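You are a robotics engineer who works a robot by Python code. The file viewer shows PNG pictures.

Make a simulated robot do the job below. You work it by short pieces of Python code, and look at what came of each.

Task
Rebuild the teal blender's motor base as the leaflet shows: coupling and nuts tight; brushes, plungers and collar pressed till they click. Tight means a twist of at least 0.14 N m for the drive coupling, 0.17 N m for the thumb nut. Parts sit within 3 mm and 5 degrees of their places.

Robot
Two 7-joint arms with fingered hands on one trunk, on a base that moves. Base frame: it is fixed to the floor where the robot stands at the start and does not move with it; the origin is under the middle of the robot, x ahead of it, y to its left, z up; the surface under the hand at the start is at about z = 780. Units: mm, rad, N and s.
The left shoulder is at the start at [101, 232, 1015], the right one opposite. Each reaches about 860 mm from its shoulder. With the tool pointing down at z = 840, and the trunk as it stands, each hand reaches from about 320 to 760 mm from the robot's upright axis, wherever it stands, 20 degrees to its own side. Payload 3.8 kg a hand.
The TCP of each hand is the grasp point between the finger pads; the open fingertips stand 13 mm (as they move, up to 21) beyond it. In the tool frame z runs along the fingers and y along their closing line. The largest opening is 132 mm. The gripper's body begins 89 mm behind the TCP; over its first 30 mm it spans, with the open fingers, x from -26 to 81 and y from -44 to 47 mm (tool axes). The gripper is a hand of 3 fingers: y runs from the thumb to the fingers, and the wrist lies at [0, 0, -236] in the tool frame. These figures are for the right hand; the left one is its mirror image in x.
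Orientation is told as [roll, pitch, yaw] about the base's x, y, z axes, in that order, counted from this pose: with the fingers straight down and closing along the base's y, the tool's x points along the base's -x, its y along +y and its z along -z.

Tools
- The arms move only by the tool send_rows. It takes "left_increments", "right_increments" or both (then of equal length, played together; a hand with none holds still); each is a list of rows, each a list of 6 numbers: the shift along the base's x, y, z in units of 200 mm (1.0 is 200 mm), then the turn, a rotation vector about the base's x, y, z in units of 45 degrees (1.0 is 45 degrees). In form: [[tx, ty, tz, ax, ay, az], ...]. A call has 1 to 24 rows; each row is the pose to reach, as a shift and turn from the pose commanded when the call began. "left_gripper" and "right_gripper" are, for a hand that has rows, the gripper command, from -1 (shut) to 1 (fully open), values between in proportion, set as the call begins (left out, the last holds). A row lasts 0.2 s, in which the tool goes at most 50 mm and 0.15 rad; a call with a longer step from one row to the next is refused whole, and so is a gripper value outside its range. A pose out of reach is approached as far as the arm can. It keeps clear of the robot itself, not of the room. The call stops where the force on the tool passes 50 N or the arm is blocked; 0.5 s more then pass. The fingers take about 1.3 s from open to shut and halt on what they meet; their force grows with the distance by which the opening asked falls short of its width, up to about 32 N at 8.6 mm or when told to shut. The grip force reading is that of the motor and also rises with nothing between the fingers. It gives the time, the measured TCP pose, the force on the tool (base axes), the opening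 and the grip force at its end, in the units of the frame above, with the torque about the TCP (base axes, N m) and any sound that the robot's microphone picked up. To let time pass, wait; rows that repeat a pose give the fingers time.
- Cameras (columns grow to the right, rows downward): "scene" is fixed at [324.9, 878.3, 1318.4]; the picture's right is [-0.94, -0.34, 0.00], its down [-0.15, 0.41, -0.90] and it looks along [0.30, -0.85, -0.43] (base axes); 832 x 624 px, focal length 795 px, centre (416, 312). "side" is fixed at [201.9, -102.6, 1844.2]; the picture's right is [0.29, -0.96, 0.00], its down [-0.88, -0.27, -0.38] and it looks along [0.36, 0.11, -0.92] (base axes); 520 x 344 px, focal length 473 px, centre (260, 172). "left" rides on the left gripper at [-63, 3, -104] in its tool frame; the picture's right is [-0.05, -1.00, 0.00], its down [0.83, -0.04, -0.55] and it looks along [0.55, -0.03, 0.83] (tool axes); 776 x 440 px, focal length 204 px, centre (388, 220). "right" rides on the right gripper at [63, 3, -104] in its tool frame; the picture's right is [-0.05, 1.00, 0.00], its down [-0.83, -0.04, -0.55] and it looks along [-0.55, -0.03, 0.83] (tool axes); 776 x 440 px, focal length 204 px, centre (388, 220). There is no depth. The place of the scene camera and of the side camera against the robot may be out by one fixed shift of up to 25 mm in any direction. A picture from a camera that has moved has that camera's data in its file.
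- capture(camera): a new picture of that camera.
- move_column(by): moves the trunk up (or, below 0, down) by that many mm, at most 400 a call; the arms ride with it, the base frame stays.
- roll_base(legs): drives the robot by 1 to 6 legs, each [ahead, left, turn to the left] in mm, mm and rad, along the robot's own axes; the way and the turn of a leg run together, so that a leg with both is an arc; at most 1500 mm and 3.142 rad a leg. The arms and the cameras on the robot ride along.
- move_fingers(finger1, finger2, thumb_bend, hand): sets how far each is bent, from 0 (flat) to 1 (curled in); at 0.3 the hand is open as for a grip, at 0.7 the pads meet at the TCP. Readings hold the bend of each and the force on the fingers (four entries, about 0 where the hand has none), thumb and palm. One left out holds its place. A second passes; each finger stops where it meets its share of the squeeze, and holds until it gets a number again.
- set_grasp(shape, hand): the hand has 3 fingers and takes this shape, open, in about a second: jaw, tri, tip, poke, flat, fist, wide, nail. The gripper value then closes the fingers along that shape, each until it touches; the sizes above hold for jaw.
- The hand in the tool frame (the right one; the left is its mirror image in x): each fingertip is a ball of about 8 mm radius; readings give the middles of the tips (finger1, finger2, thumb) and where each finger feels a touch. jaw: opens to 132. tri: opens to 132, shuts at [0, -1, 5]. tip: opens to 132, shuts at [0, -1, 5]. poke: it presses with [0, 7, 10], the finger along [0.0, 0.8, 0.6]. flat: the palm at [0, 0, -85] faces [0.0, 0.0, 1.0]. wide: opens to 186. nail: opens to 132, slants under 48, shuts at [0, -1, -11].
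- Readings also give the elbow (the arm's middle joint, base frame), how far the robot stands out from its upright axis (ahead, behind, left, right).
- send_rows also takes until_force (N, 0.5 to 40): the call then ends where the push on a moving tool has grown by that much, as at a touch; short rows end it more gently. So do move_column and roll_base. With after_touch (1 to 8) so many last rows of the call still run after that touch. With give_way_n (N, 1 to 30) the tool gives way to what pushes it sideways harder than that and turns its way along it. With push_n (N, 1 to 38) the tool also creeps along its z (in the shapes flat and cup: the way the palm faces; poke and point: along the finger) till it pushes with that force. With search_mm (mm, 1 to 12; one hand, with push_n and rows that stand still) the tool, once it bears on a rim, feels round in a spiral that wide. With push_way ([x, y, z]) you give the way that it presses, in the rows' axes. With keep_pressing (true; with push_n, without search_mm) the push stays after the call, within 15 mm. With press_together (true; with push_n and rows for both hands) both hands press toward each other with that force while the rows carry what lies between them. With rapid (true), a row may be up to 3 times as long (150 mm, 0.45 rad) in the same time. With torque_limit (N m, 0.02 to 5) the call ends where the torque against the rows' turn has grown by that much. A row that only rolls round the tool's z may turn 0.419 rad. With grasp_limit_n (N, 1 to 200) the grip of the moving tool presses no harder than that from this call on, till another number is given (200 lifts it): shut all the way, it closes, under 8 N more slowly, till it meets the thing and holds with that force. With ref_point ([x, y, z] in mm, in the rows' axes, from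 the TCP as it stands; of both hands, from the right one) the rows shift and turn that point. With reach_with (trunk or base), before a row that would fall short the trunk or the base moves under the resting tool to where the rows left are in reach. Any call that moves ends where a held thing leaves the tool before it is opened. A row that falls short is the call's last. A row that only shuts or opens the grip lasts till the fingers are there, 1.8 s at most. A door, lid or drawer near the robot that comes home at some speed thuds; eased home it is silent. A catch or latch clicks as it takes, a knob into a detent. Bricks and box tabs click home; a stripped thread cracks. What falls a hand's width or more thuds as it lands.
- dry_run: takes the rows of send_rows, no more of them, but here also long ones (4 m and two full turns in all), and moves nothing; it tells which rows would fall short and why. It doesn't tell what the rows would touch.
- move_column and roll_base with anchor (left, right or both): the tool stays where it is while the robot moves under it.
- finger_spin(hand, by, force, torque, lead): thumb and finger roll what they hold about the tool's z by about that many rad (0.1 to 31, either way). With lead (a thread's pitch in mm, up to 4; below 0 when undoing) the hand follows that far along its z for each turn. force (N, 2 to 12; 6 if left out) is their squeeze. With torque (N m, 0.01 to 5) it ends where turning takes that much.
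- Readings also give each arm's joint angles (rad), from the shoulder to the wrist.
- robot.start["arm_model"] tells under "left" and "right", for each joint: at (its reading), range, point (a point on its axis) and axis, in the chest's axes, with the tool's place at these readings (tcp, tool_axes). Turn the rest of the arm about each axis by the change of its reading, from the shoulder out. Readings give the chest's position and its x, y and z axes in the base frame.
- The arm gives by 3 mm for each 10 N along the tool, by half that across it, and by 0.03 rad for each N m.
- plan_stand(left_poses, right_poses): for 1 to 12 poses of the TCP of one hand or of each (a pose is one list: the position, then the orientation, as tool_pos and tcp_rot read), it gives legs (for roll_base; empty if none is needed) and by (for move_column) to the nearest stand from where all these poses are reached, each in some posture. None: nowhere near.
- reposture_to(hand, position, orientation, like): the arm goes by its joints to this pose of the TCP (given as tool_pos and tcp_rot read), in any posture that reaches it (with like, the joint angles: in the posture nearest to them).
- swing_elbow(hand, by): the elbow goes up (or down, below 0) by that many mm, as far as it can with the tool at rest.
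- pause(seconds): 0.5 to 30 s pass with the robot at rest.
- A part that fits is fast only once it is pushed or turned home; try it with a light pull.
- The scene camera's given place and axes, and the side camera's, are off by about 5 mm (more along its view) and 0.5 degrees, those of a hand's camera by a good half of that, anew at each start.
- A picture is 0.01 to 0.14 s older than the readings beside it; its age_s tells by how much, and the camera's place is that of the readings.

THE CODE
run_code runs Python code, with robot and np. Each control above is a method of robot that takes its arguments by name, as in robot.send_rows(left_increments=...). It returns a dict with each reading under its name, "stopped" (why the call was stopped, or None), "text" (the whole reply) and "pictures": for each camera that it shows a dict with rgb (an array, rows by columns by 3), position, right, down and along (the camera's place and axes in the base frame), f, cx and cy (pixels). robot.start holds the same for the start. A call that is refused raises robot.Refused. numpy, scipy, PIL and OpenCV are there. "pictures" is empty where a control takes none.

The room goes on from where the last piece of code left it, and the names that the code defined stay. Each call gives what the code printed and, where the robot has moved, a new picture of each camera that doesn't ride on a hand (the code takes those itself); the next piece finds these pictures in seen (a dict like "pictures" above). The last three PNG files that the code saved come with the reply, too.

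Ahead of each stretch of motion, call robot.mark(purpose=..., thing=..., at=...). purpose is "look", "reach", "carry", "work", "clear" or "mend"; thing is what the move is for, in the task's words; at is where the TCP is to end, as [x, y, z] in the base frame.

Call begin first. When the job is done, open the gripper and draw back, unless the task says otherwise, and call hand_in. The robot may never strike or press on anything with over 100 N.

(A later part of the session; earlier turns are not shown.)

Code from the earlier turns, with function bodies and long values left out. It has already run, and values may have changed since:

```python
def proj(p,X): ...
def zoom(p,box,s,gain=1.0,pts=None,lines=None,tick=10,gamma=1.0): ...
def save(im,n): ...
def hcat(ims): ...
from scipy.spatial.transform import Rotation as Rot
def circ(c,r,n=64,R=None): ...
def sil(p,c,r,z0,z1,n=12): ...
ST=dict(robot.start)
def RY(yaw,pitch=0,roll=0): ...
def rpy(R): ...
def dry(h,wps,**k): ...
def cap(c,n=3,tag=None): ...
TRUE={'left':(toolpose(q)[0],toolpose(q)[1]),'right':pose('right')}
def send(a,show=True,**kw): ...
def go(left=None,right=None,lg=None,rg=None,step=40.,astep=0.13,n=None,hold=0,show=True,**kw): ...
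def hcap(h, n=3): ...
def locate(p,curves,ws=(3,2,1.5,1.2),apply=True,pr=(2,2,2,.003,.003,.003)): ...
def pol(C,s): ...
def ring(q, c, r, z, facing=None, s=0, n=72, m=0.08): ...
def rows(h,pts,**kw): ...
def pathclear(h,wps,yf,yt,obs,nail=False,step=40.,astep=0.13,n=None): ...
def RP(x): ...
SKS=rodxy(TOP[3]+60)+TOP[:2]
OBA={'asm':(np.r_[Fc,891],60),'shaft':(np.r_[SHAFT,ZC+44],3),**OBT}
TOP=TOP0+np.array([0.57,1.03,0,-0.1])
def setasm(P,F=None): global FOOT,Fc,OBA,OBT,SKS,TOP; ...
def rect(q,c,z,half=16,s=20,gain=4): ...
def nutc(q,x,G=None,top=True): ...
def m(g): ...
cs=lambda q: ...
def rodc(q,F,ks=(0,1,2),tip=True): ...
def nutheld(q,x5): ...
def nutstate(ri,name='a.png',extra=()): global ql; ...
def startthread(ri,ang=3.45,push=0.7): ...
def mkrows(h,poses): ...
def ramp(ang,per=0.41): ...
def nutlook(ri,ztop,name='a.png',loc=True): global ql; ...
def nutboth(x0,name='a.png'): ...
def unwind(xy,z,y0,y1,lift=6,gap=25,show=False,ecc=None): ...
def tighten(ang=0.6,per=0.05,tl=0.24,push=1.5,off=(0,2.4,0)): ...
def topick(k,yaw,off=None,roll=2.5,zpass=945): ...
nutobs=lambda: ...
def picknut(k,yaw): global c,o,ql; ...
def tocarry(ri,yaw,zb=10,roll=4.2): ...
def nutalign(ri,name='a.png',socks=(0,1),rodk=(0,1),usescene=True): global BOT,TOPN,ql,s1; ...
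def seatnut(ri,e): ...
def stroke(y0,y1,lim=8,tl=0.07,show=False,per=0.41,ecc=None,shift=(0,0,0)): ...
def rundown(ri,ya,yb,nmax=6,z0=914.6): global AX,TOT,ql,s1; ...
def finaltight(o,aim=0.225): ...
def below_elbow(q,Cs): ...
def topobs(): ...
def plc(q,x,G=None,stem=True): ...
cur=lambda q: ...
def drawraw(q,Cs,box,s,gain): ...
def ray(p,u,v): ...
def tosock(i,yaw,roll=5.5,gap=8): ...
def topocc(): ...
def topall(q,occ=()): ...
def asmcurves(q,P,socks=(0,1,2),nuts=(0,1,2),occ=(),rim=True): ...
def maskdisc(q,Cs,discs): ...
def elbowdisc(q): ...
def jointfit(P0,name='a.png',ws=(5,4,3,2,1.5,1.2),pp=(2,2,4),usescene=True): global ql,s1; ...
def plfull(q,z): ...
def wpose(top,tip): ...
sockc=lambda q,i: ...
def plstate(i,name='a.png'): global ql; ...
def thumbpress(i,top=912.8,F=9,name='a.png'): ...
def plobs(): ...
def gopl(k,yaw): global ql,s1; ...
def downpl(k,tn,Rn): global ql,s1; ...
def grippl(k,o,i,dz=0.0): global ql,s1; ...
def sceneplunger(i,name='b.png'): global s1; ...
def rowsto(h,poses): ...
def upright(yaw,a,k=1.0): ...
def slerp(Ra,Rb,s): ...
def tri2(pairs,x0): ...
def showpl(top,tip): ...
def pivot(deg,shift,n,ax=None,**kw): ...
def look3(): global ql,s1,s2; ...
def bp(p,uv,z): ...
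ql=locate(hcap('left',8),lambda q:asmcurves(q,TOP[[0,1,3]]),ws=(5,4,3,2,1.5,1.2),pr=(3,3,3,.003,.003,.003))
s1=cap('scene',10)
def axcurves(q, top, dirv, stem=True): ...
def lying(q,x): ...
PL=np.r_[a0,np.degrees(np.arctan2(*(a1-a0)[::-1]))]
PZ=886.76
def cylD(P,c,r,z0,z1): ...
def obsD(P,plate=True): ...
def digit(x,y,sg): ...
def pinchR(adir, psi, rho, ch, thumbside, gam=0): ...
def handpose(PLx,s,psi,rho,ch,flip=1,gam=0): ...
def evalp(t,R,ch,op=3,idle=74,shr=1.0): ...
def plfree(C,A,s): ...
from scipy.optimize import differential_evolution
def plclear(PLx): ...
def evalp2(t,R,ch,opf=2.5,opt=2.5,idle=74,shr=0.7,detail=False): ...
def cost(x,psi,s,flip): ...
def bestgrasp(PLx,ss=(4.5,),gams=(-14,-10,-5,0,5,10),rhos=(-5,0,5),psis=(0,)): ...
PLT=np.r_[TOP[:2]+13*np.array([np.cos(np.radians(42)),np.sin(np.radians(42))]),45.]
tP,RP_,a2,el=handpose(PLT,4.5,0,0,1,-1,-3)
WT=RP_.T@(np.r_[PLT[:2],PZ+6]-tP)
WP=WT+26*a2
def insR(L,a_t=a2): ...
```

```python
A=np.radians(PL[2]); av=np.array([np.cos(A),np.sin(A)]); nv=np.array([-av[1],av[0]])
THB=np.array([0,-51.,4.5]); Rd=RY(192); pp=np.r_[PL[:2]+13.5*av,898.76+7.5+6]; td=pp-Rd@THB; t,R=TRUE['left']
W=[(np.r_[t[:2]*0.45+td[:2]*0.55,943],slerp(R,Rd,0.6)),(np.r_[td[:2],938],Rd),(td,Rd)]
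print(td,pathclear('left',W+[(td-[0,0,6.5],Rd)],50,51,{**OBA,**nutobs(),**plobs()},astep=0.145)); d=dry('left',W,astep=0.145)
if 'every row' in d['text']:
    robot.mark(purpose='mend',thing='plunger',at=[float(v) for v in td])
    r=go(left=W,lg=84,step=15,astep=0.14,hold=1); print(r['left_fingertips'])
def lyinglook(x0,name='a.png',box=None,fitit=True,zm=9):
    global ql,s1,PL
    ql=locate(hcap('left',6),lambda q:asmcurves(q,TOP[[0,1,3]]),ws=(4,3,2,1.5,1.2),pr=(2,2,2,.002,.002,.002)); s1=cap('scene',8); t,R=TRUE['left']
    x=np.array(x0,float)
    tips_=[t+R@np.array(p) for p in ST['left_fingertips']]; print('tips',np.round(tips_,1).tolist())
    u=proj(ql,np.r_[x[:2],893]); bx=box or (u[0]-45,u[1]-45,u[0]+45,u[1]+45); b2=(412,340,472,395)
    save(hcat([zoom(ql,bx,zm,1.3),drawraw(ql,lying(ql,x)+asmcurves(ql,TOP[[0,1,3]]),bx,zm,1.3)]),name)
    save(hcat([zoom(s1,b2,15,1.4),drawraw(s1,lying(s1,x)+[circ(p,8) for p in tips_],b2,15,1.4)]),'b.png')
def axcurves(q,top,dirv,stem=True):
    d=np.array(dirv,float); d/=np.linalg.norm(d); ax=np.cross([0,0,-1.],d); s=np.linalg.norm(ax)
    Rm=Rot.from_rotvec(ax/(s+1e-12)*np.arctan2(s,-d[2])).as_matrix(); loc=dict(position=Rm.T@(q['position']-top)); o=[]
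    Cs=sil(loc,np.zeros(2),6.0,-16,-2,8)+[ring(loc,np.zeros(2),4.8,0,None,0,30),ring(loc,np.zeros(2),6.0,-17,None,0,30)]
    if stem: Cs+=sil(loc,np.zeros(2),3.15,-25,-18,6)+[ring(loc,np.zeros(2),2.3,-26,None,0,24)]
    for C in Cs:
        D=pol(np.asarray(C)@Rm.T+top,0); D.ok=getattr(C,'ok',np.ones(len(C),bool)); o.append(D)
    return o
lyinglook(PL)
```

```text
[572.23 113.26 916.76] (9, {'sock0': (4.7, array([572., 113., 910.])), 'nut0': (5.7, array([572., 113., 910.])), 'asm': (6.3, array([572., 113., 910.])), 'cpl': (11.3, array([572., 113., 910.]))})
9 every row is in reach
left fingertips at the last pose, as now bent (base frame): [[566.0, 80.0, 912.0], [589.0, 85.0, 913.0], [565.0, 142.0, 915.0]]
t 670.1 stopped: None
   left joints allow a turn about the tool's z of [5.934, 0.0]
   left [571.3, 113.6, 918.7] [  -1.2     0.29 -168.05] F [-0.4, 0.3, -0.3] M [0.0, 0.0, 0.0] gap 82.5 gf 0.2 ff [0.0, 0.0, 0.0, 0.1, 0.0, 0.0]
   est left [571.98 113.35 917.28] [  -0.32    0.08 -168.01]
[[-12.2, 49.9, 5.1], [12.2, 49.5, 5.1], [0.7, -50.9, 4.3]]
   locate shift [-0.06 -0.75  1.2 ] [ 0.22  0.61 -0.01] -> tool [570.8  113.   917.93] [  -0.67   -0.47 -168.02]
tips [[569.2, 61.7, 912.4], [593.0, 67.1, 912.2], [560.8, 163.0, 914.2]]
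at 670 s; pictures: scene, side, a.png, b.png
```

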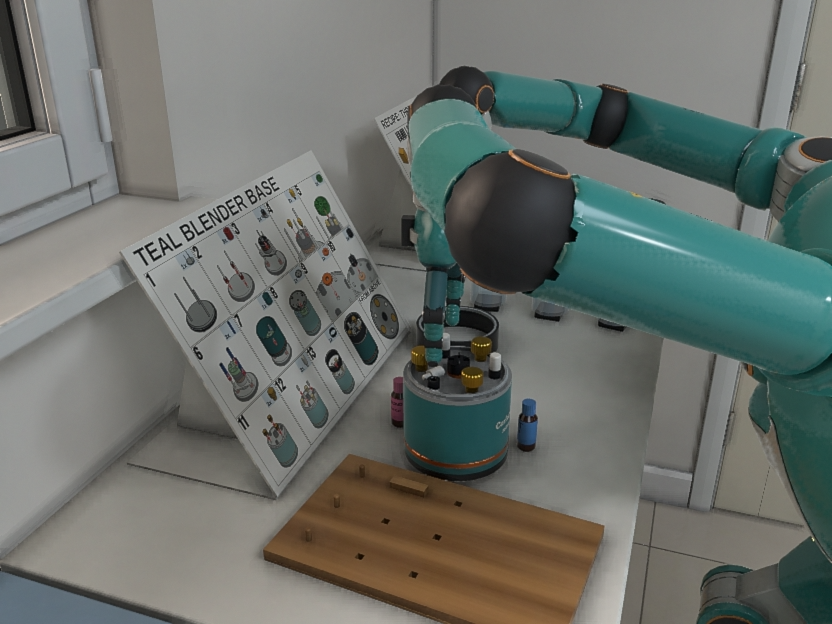

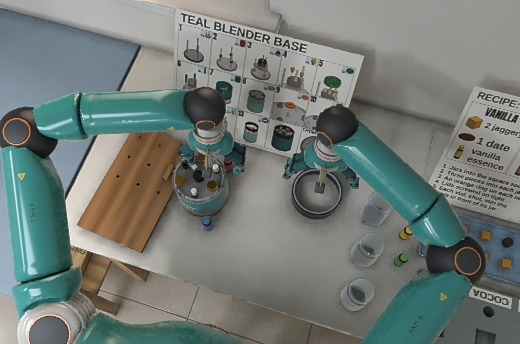

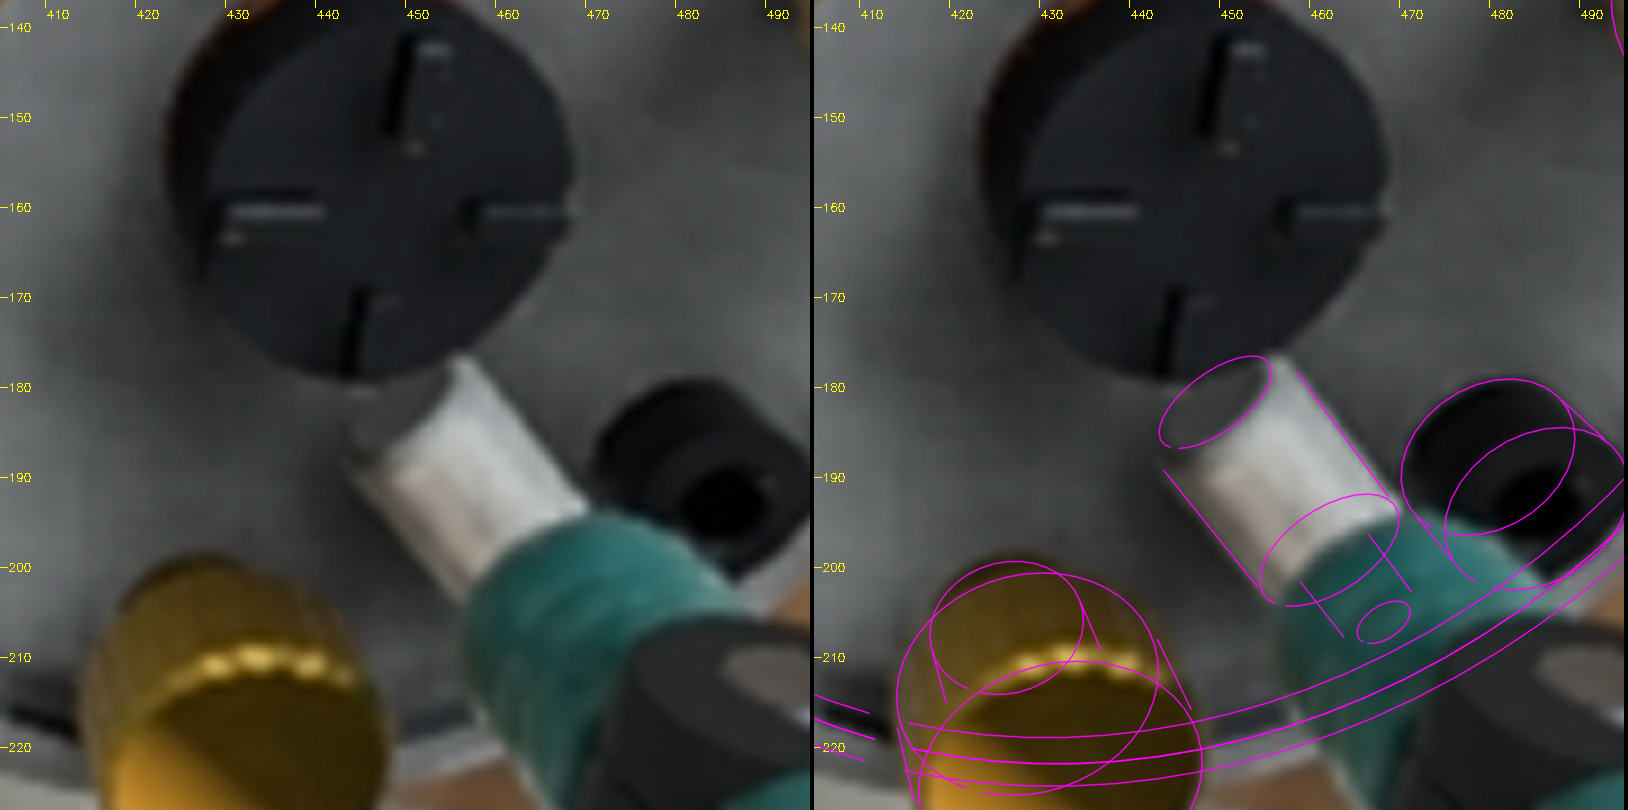

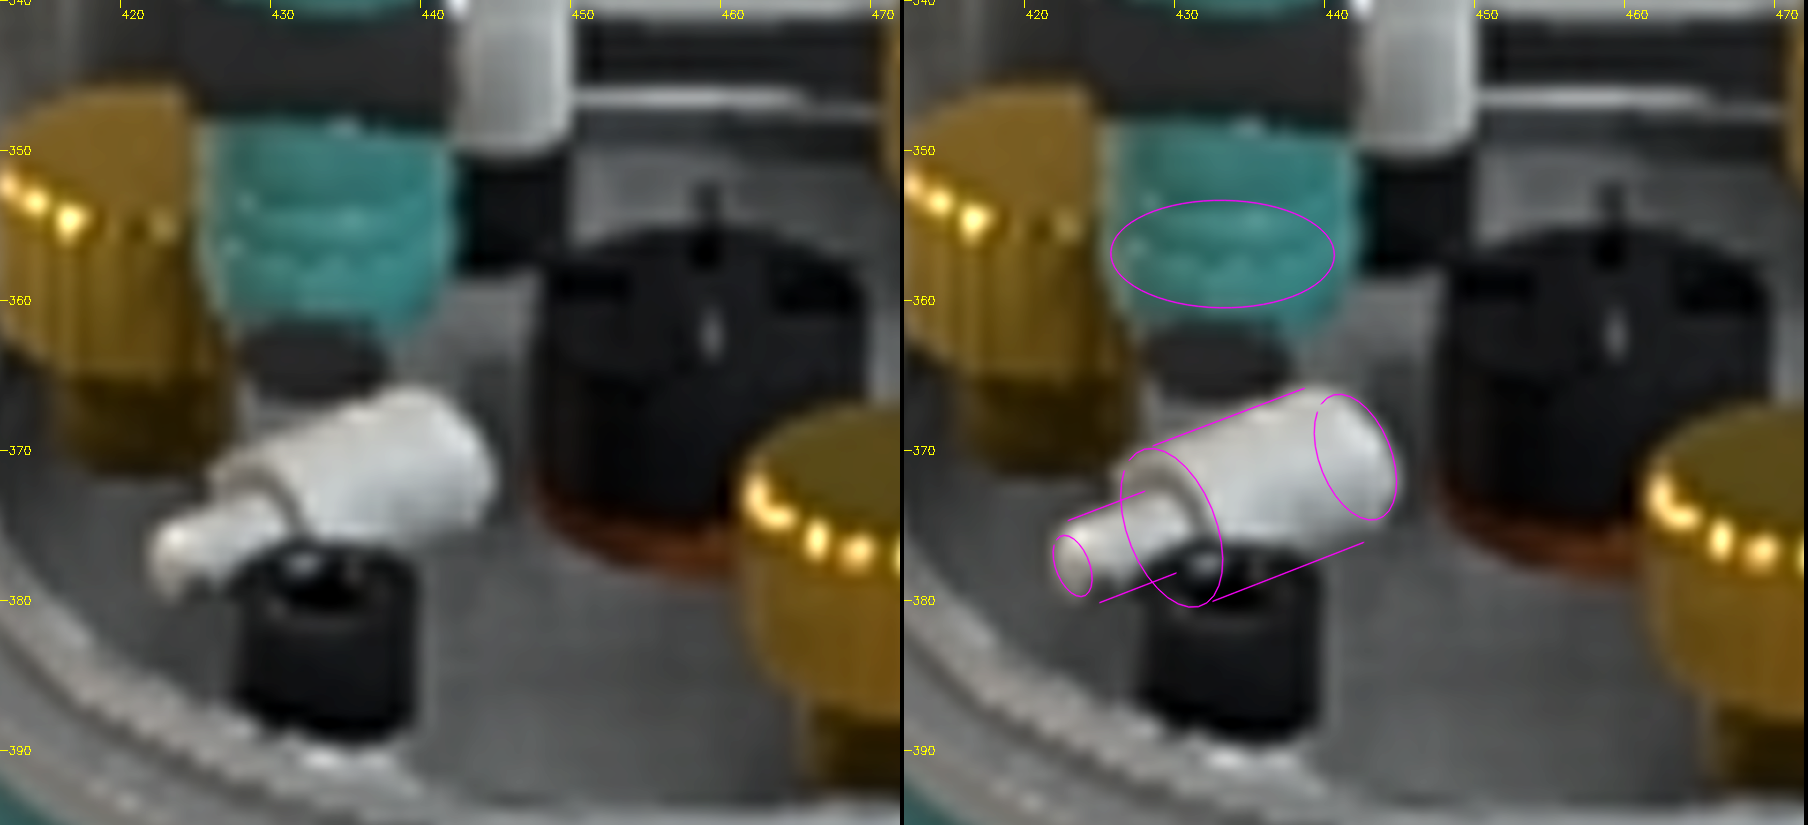

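```python
sh=-0.9*nv
r=rows('left',[[sh[0]*0.7,sh[1]*0.7,-2.2],[sh[0],sh[1],-4.4]]+[[sh[0],sh[1],-4.4-0.6*(i+1)] for i in range(10)],until_force=1.3); print(r['left_fingertips'],r.get('left_touch'))
lyinglook(PL)
```

```text
t 673.0 stopped: stopped in row 12 (left hand): the force on the tool changed by as much as was asked; the commanded pose now lies on the row's line, as far along as the tool got
   left_touch [None, None, [0.3, -50.8, 11.9]]
   left joints allow a turn about the tool's z of [5.934, 0.0]
   stopped in row 12 (left hand) the force on the tool changed by as much as was asked; the commanded pose now lies on the row's line, as far along as the tool got
   left [571.4, 110.8, 909.3] [  -1.32    0.29 -168.16] F [0.1, -0.8, 0.5] M [0.03, 0.0, -0.01] gap 82.6 gf 0.0 ff [0.0, 0.0, 0.0, 0.1, 0.9, 0.0]
   est left [571.4 110.8 909.3] [  -0.67   -0.47 -168.02]
[[-12.2, 49.9, 5.1], [12.2, 49.5, 5.1], [0.7, -50.9, 4.3]] [None, None, [0.3, -50.8, 11.9]]
   locate shift [-0.05  1.18  0.37] [ 0.14  0.01 -0.07] -> tool [571.35 112.18 909.71] [  -0.81   -0.45 -168.09]
tips [[569.7, 60.9, 904.0], [593.5, 66.3, 903.8], [561.4, 162.2, 906.1]]
at 673 s; pictures: scene, side, a.png, b.png
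```

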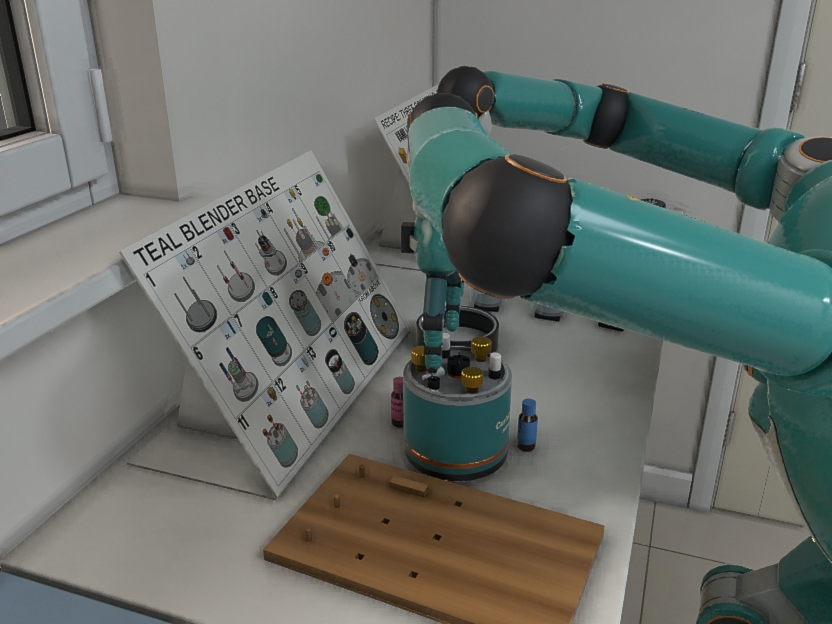

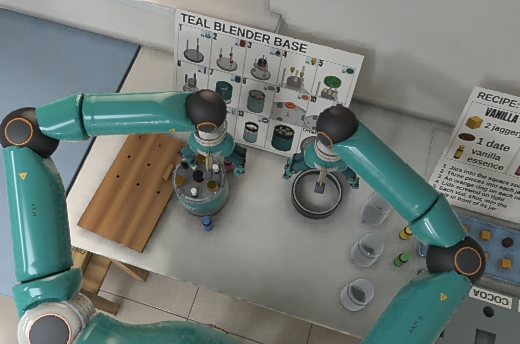

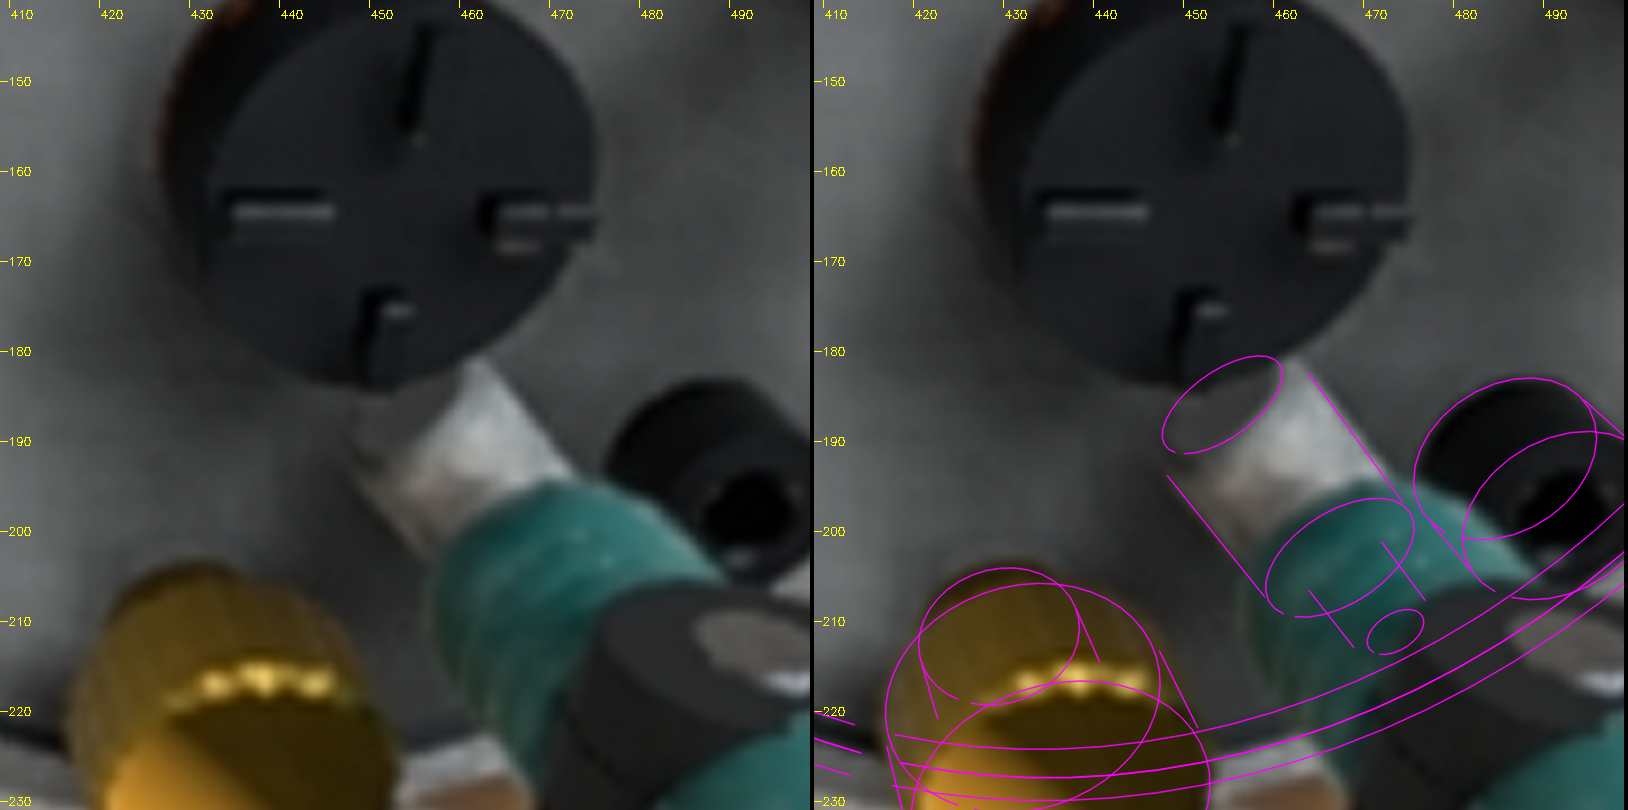

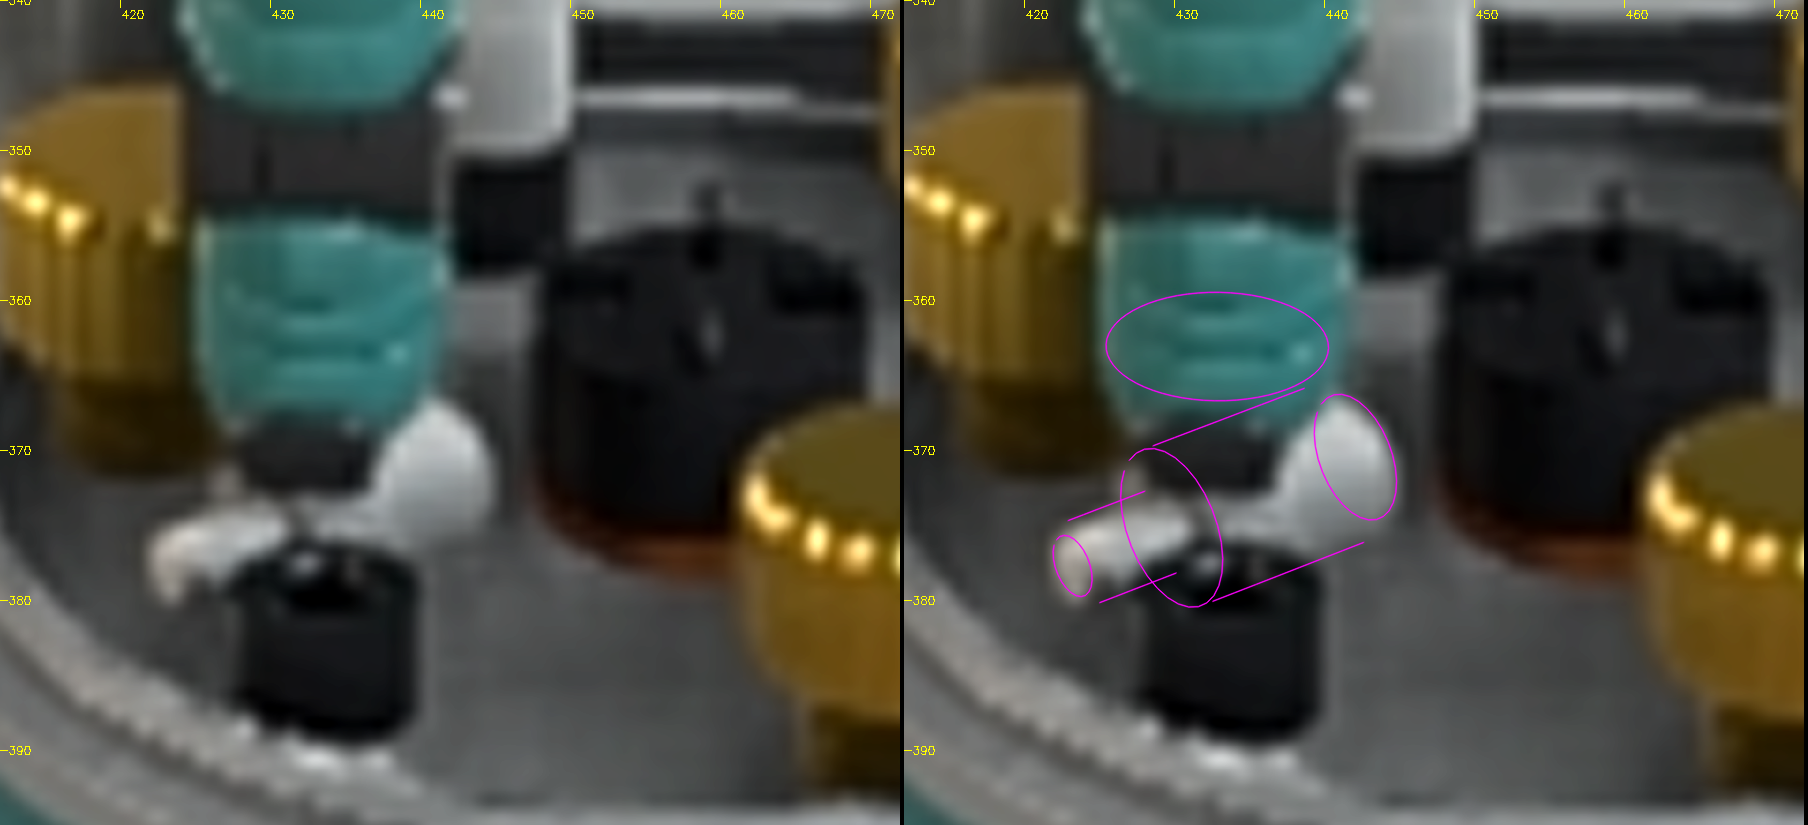

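```python
def thumbdrag(dxy,deg,n,push=1.8):
    t,R=TRUE['left']; p=t+R@np.array([0.3,-50.9,4.3]); poses=[]
    for i in range(n):
        s=(i+1)/n; Q=Rot.from_euler('z',deg*s,degrees=True).as_matrix(); poses.append((p+np.r_[dxy,0]*s+Q@(t-p),Q@R))
    robot.mark(purpose='mend',thing='plunger',at=[float(v) for v in poses[-1][0]])
    r=send({'left_increments':rowsto('left',poses)},push_n=push); print(r['left_fingertips'],r.get('left_touch')); return r
r=thumbdrag(-4.6*av+1.0*nv,-12,8)
PL2=np.r_[PL[:2]-4.6*av+2.0*nv,50.]; lyinglook(PL2)
```

```text
t 674.9 stopped: None
   left_touch [None, None, [1.4, -54.2, 12.0]]
   left joints allow a turn about the tool's z of [5.76, -0.175]
   left [559.2, 107.3, 909.3] [  -1.43    0.57 -179.85] F [0.7, 1.0, 2.6] M [0.14, -0.04, -0.06] gap 84.1 gf 0.1 ff [0.1, 0.0, 0.1, 0.0, 3.3, 0.0]
   est left [559.2 107.3 909.3] [  -1.43    0.57 -179.85]
[[-12.2, 49.9, 5.1], [12.2, 49.5, 5.1], [-0.6, -51.8, 3.9]] [None, None, [1.4, -54.2, 12.0]]
   locate shift [-1.81  1.76 -0.36] [-0.24 -0.01 -0.41] -> tool [557.45 108.18 908.93] [ -1.2    0.58 179.74]
tips [[545.1, 58.4, 902.7], [569.5, 58.7, 902.9], [557.1, 160.1, 906.1]]
at 675 s; pictures: scene, side, a.png, b.png
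```

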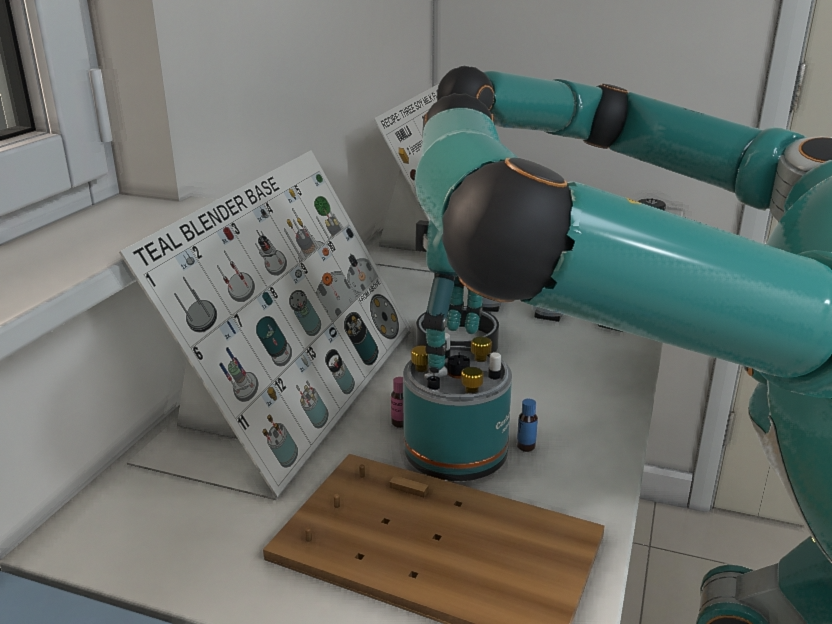

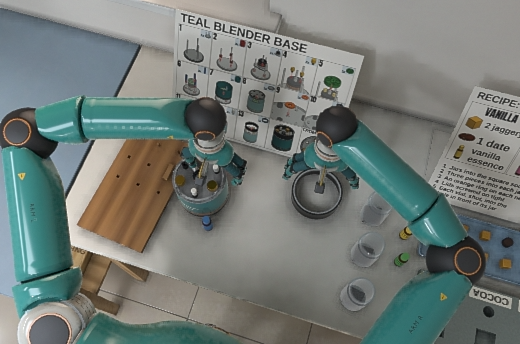

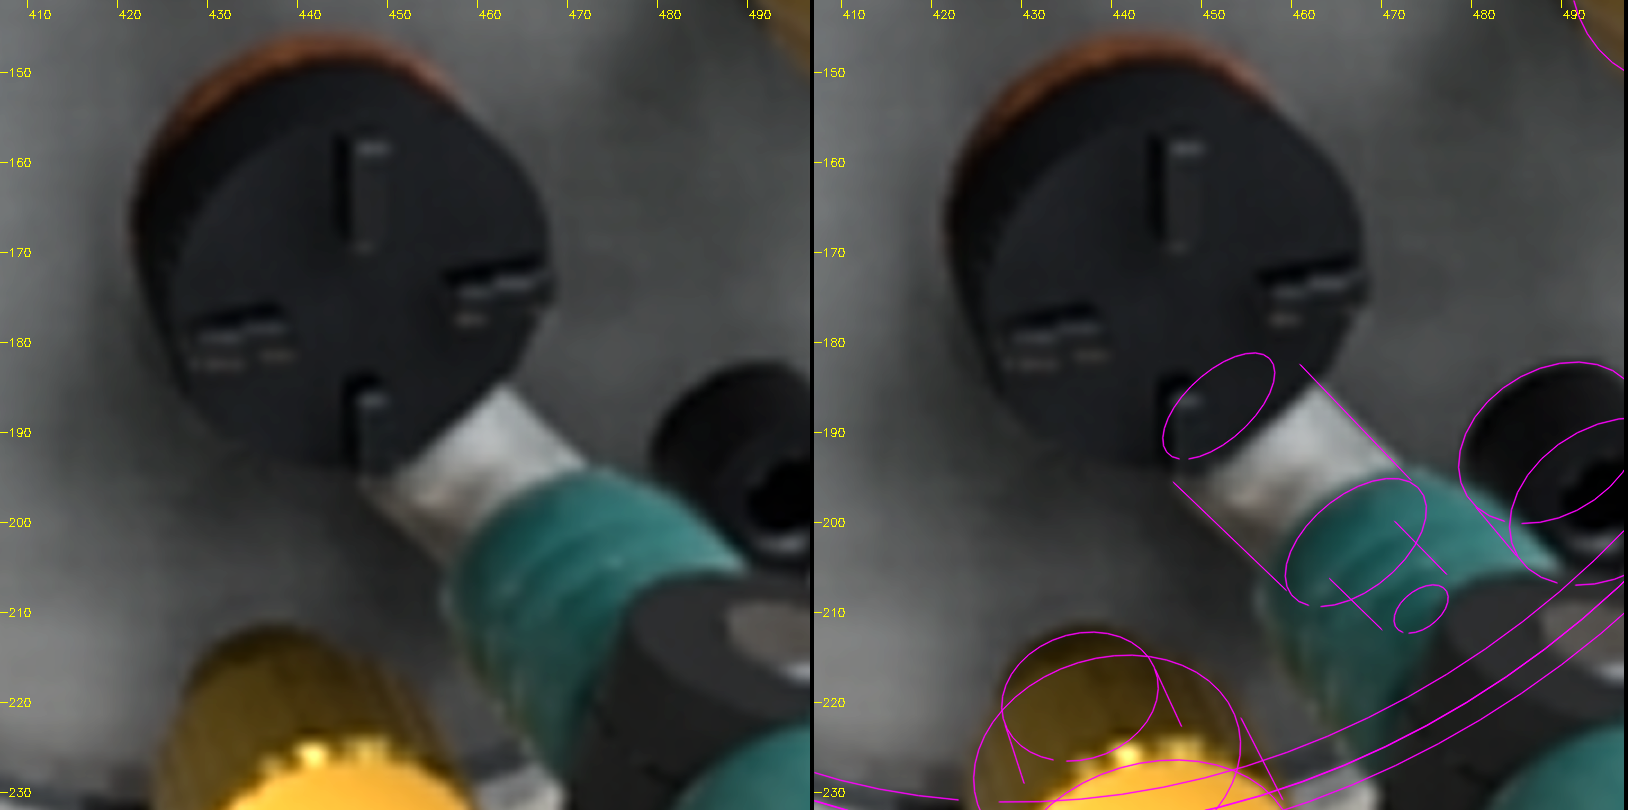

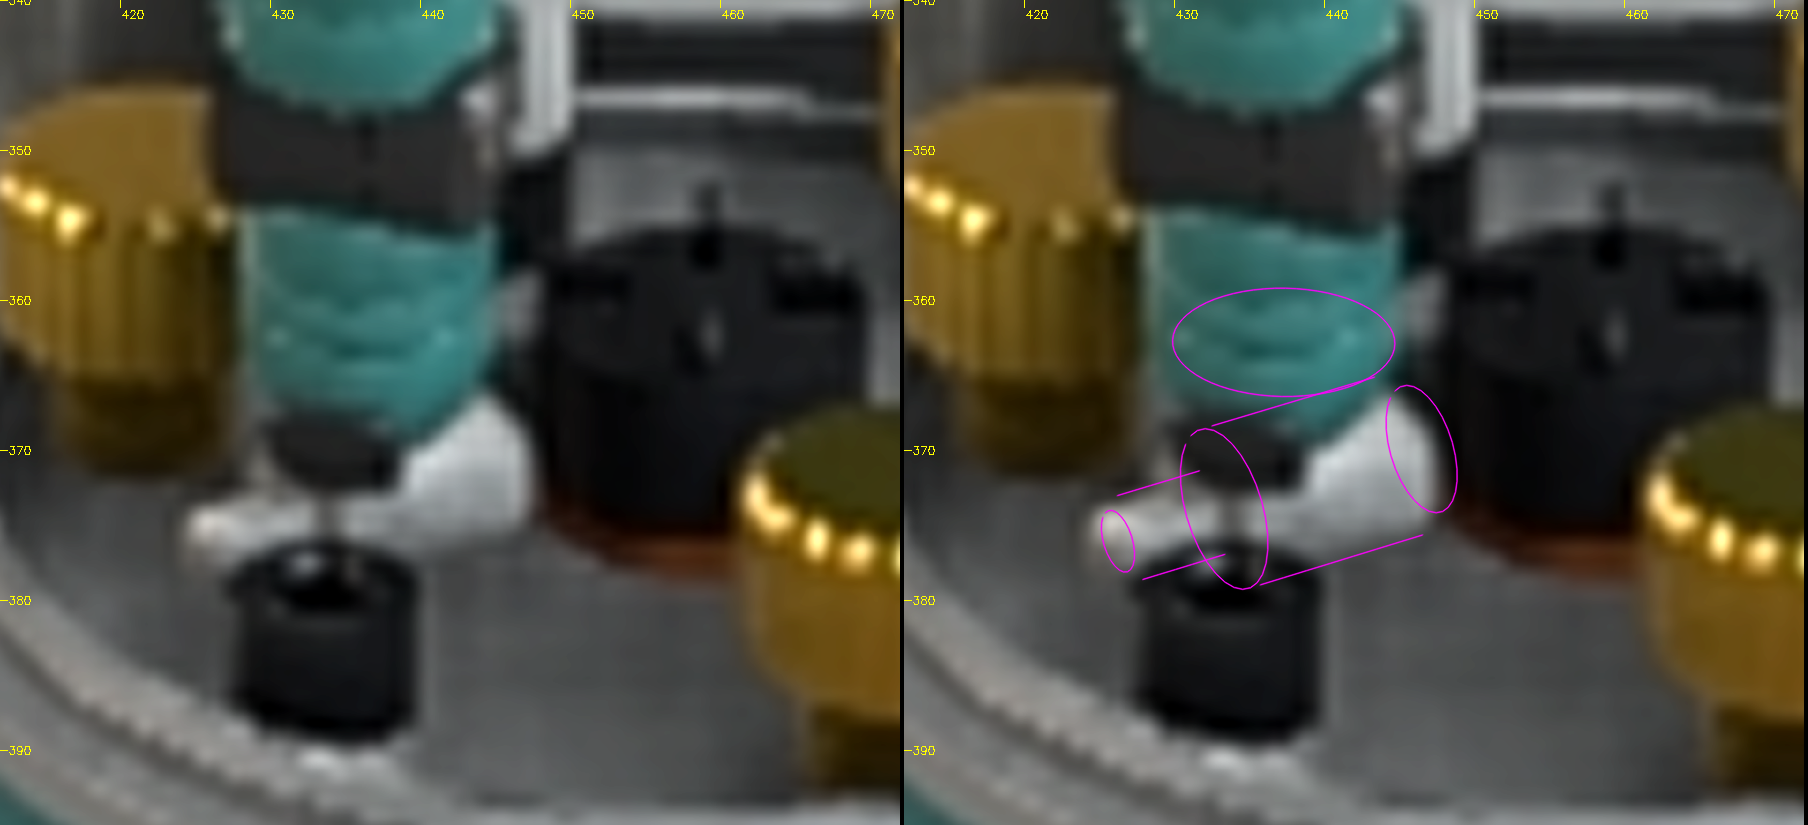

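```python
A=np.radians(47); av=np.array([np.cos(A),np.sin(A)]); nv=np.array([-av[1],av[0]])
r=thumbdrag(-2.0*av+0.4*nv,-4,4,push=1.5)
PL2=np.r_[549.2,149.2,46.]; lyinglook(PL2)
```

```text
t 676.3 stopped: None
   left_touch [None, None, [0.4, -53.1, 13.5]]
   left joints allow a turn about the tool's z of [5.76, -0.175]
   left [552.0, 107.4, 909.1] [ -1.15   0.11 176.07] F [0.4, -0.3, 2.6] M [0.13, -0.01, 0.0] gap 83.6 gf 0.0 ff [0.1, 0.1, 0.0, 0.0, 2.1, 0.1]
   est left [552.  107.4 909.1] [ -1.15   0.11 176.07]
[[-12.2, 49.9, 5.1], [12.2, 49.5, 5.1], [-0.5, -50.0, 3.8]] [None, None, [0.4, -53.1, 13.5]]
   locate shift [-0.08 -0.02  0.27] [-0.1   0.04 -0.28] -> tool [551.84 106.88 909.33] [ -1.05   0.08 175.79]
tips [[536.0, 58.1, 903.3], [560.4, 56.7, 903.3], [555.0, 156.9, 906.4]]
at 677 s; pictures: scene, side, a.png, b.png
```

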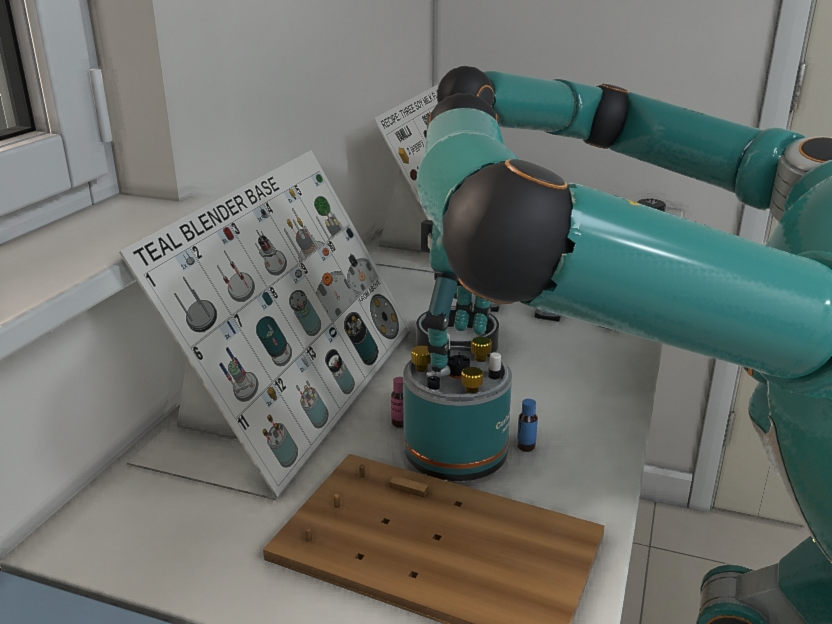

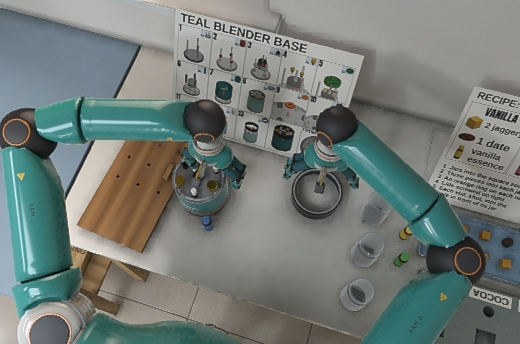

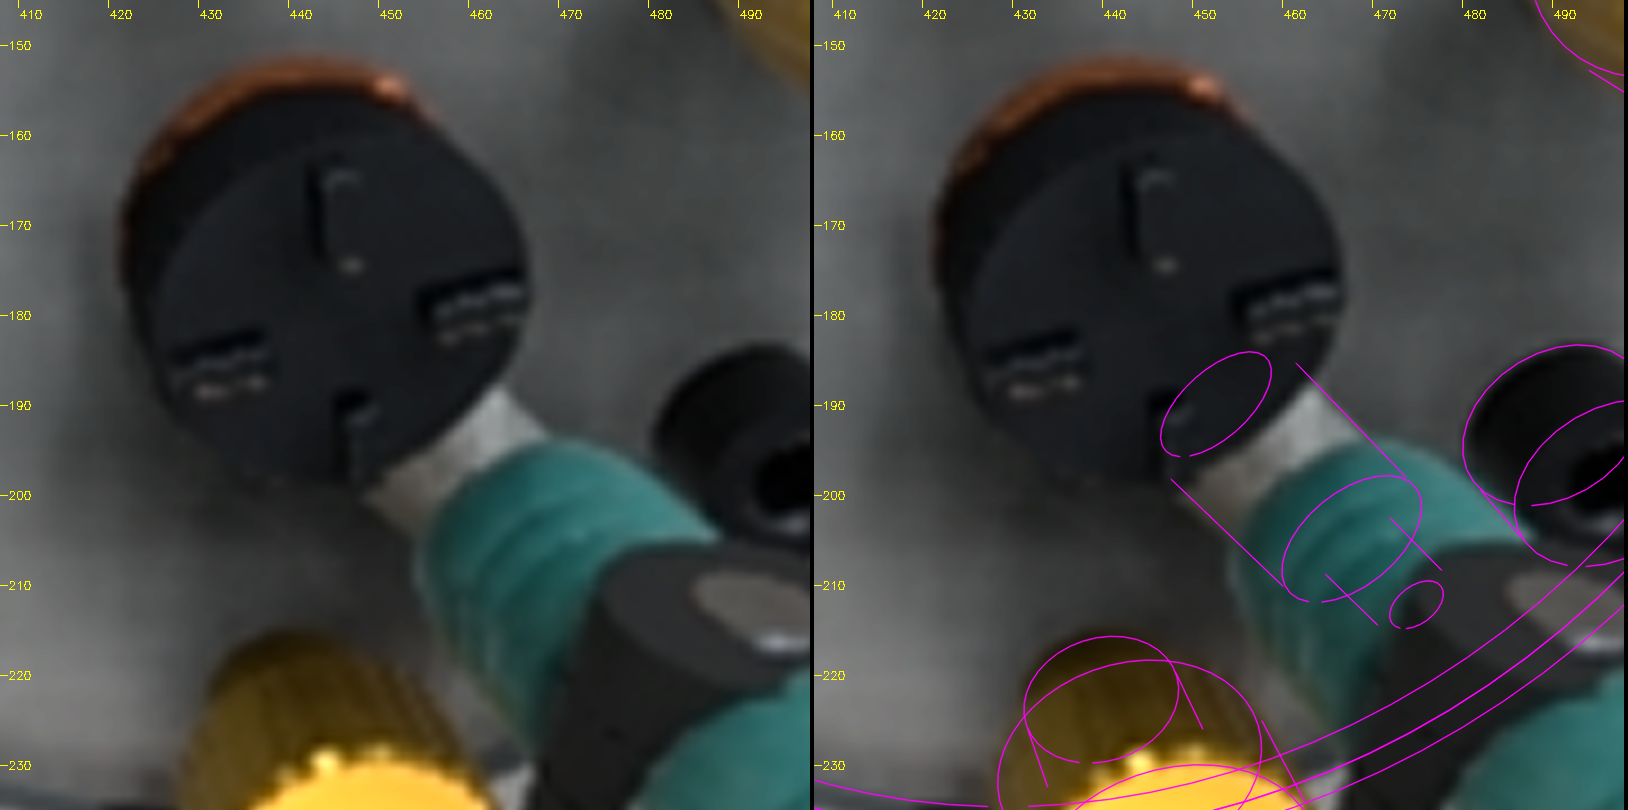

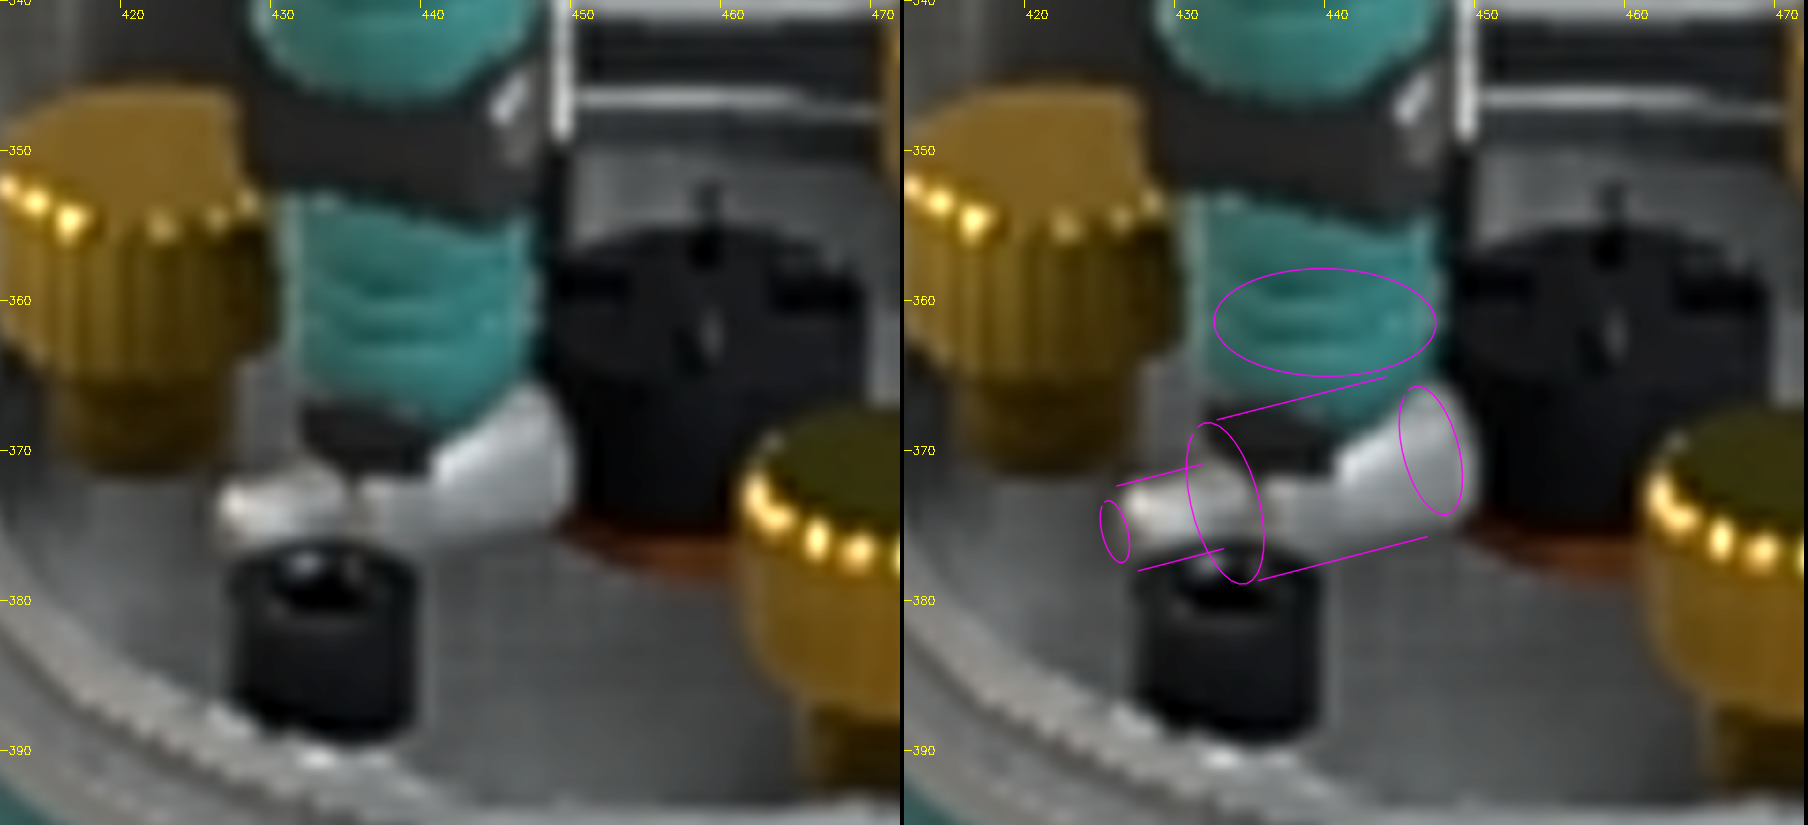

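```python
print(ST['left_bend'])
t,R=TRUE['left']; PL=np.r_[548.4,148.6,46.]
tP,RP_,a2,el=handpose(PL,4.5,0,0,1,-1,-5); print(tP,np.degrees(rpy(RP_)))
th=tP+[0,0,31]
poses=[(t+[0,0,z],R) for z in(0.4,0.9,1.6,3,8,18)]+[(np.r_[t[:2]+(th-t)[:2]*s,z],slerp(R,RP_,s)) for s,z in((0.15,933),(0.45,935),(0.8,934),(1,th[2]),(1,th[2]))]
d=robot.dry_run(left_increments=rowsto('left',poses)); print(d['text'][:200])
robot.mark(purpose='mend',thing='plunger',at=[float(v) for v in tP])
r=send({'left_increments':rowsto('left',poses)})
lyinglook(PL,zm=10)
```

```text
[0.45, 0.45, 0.45]
[545.63 150.71 901.85] [   0.      0.   -169.22]
every row is in reach
left fingertips at the last pose, as now bent (base frame): [[544.0, 98.0, 928.0], [568.0, 103.0, 928.0], [537.0, 199.0, 928.0]]
t 679.0 stopped: None
   left joints allow a turn about the tool's z of [5.934, 0.0]
   left [546.0, 149.4, 932.4] [   0.      0.29 -169.08] F [-0.6, 0.1, 0.1] M [0.0, 0.03, -0.02] gap 83.9 gf 0.2 ff [0.0, 0.0, 0.0, 0.1, 0.0, 0.0]
   est left [545.68 150.54 932.79] [  -0.      0.04 -169.2 ]
   locate shift [ 0.4   0.96 -0.3 ] [-0.35  0.15 -0.14] -> tool [545.84 150.71 932.25] [   0.31   -0.18 -169.34]
tips [[543.1, 99.4, 927.5], [567.0, 104.3, 927.4], [536.2, 201.1, 927.7]]
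at 679 s; pictures: scene, side, a.png, b.png
```

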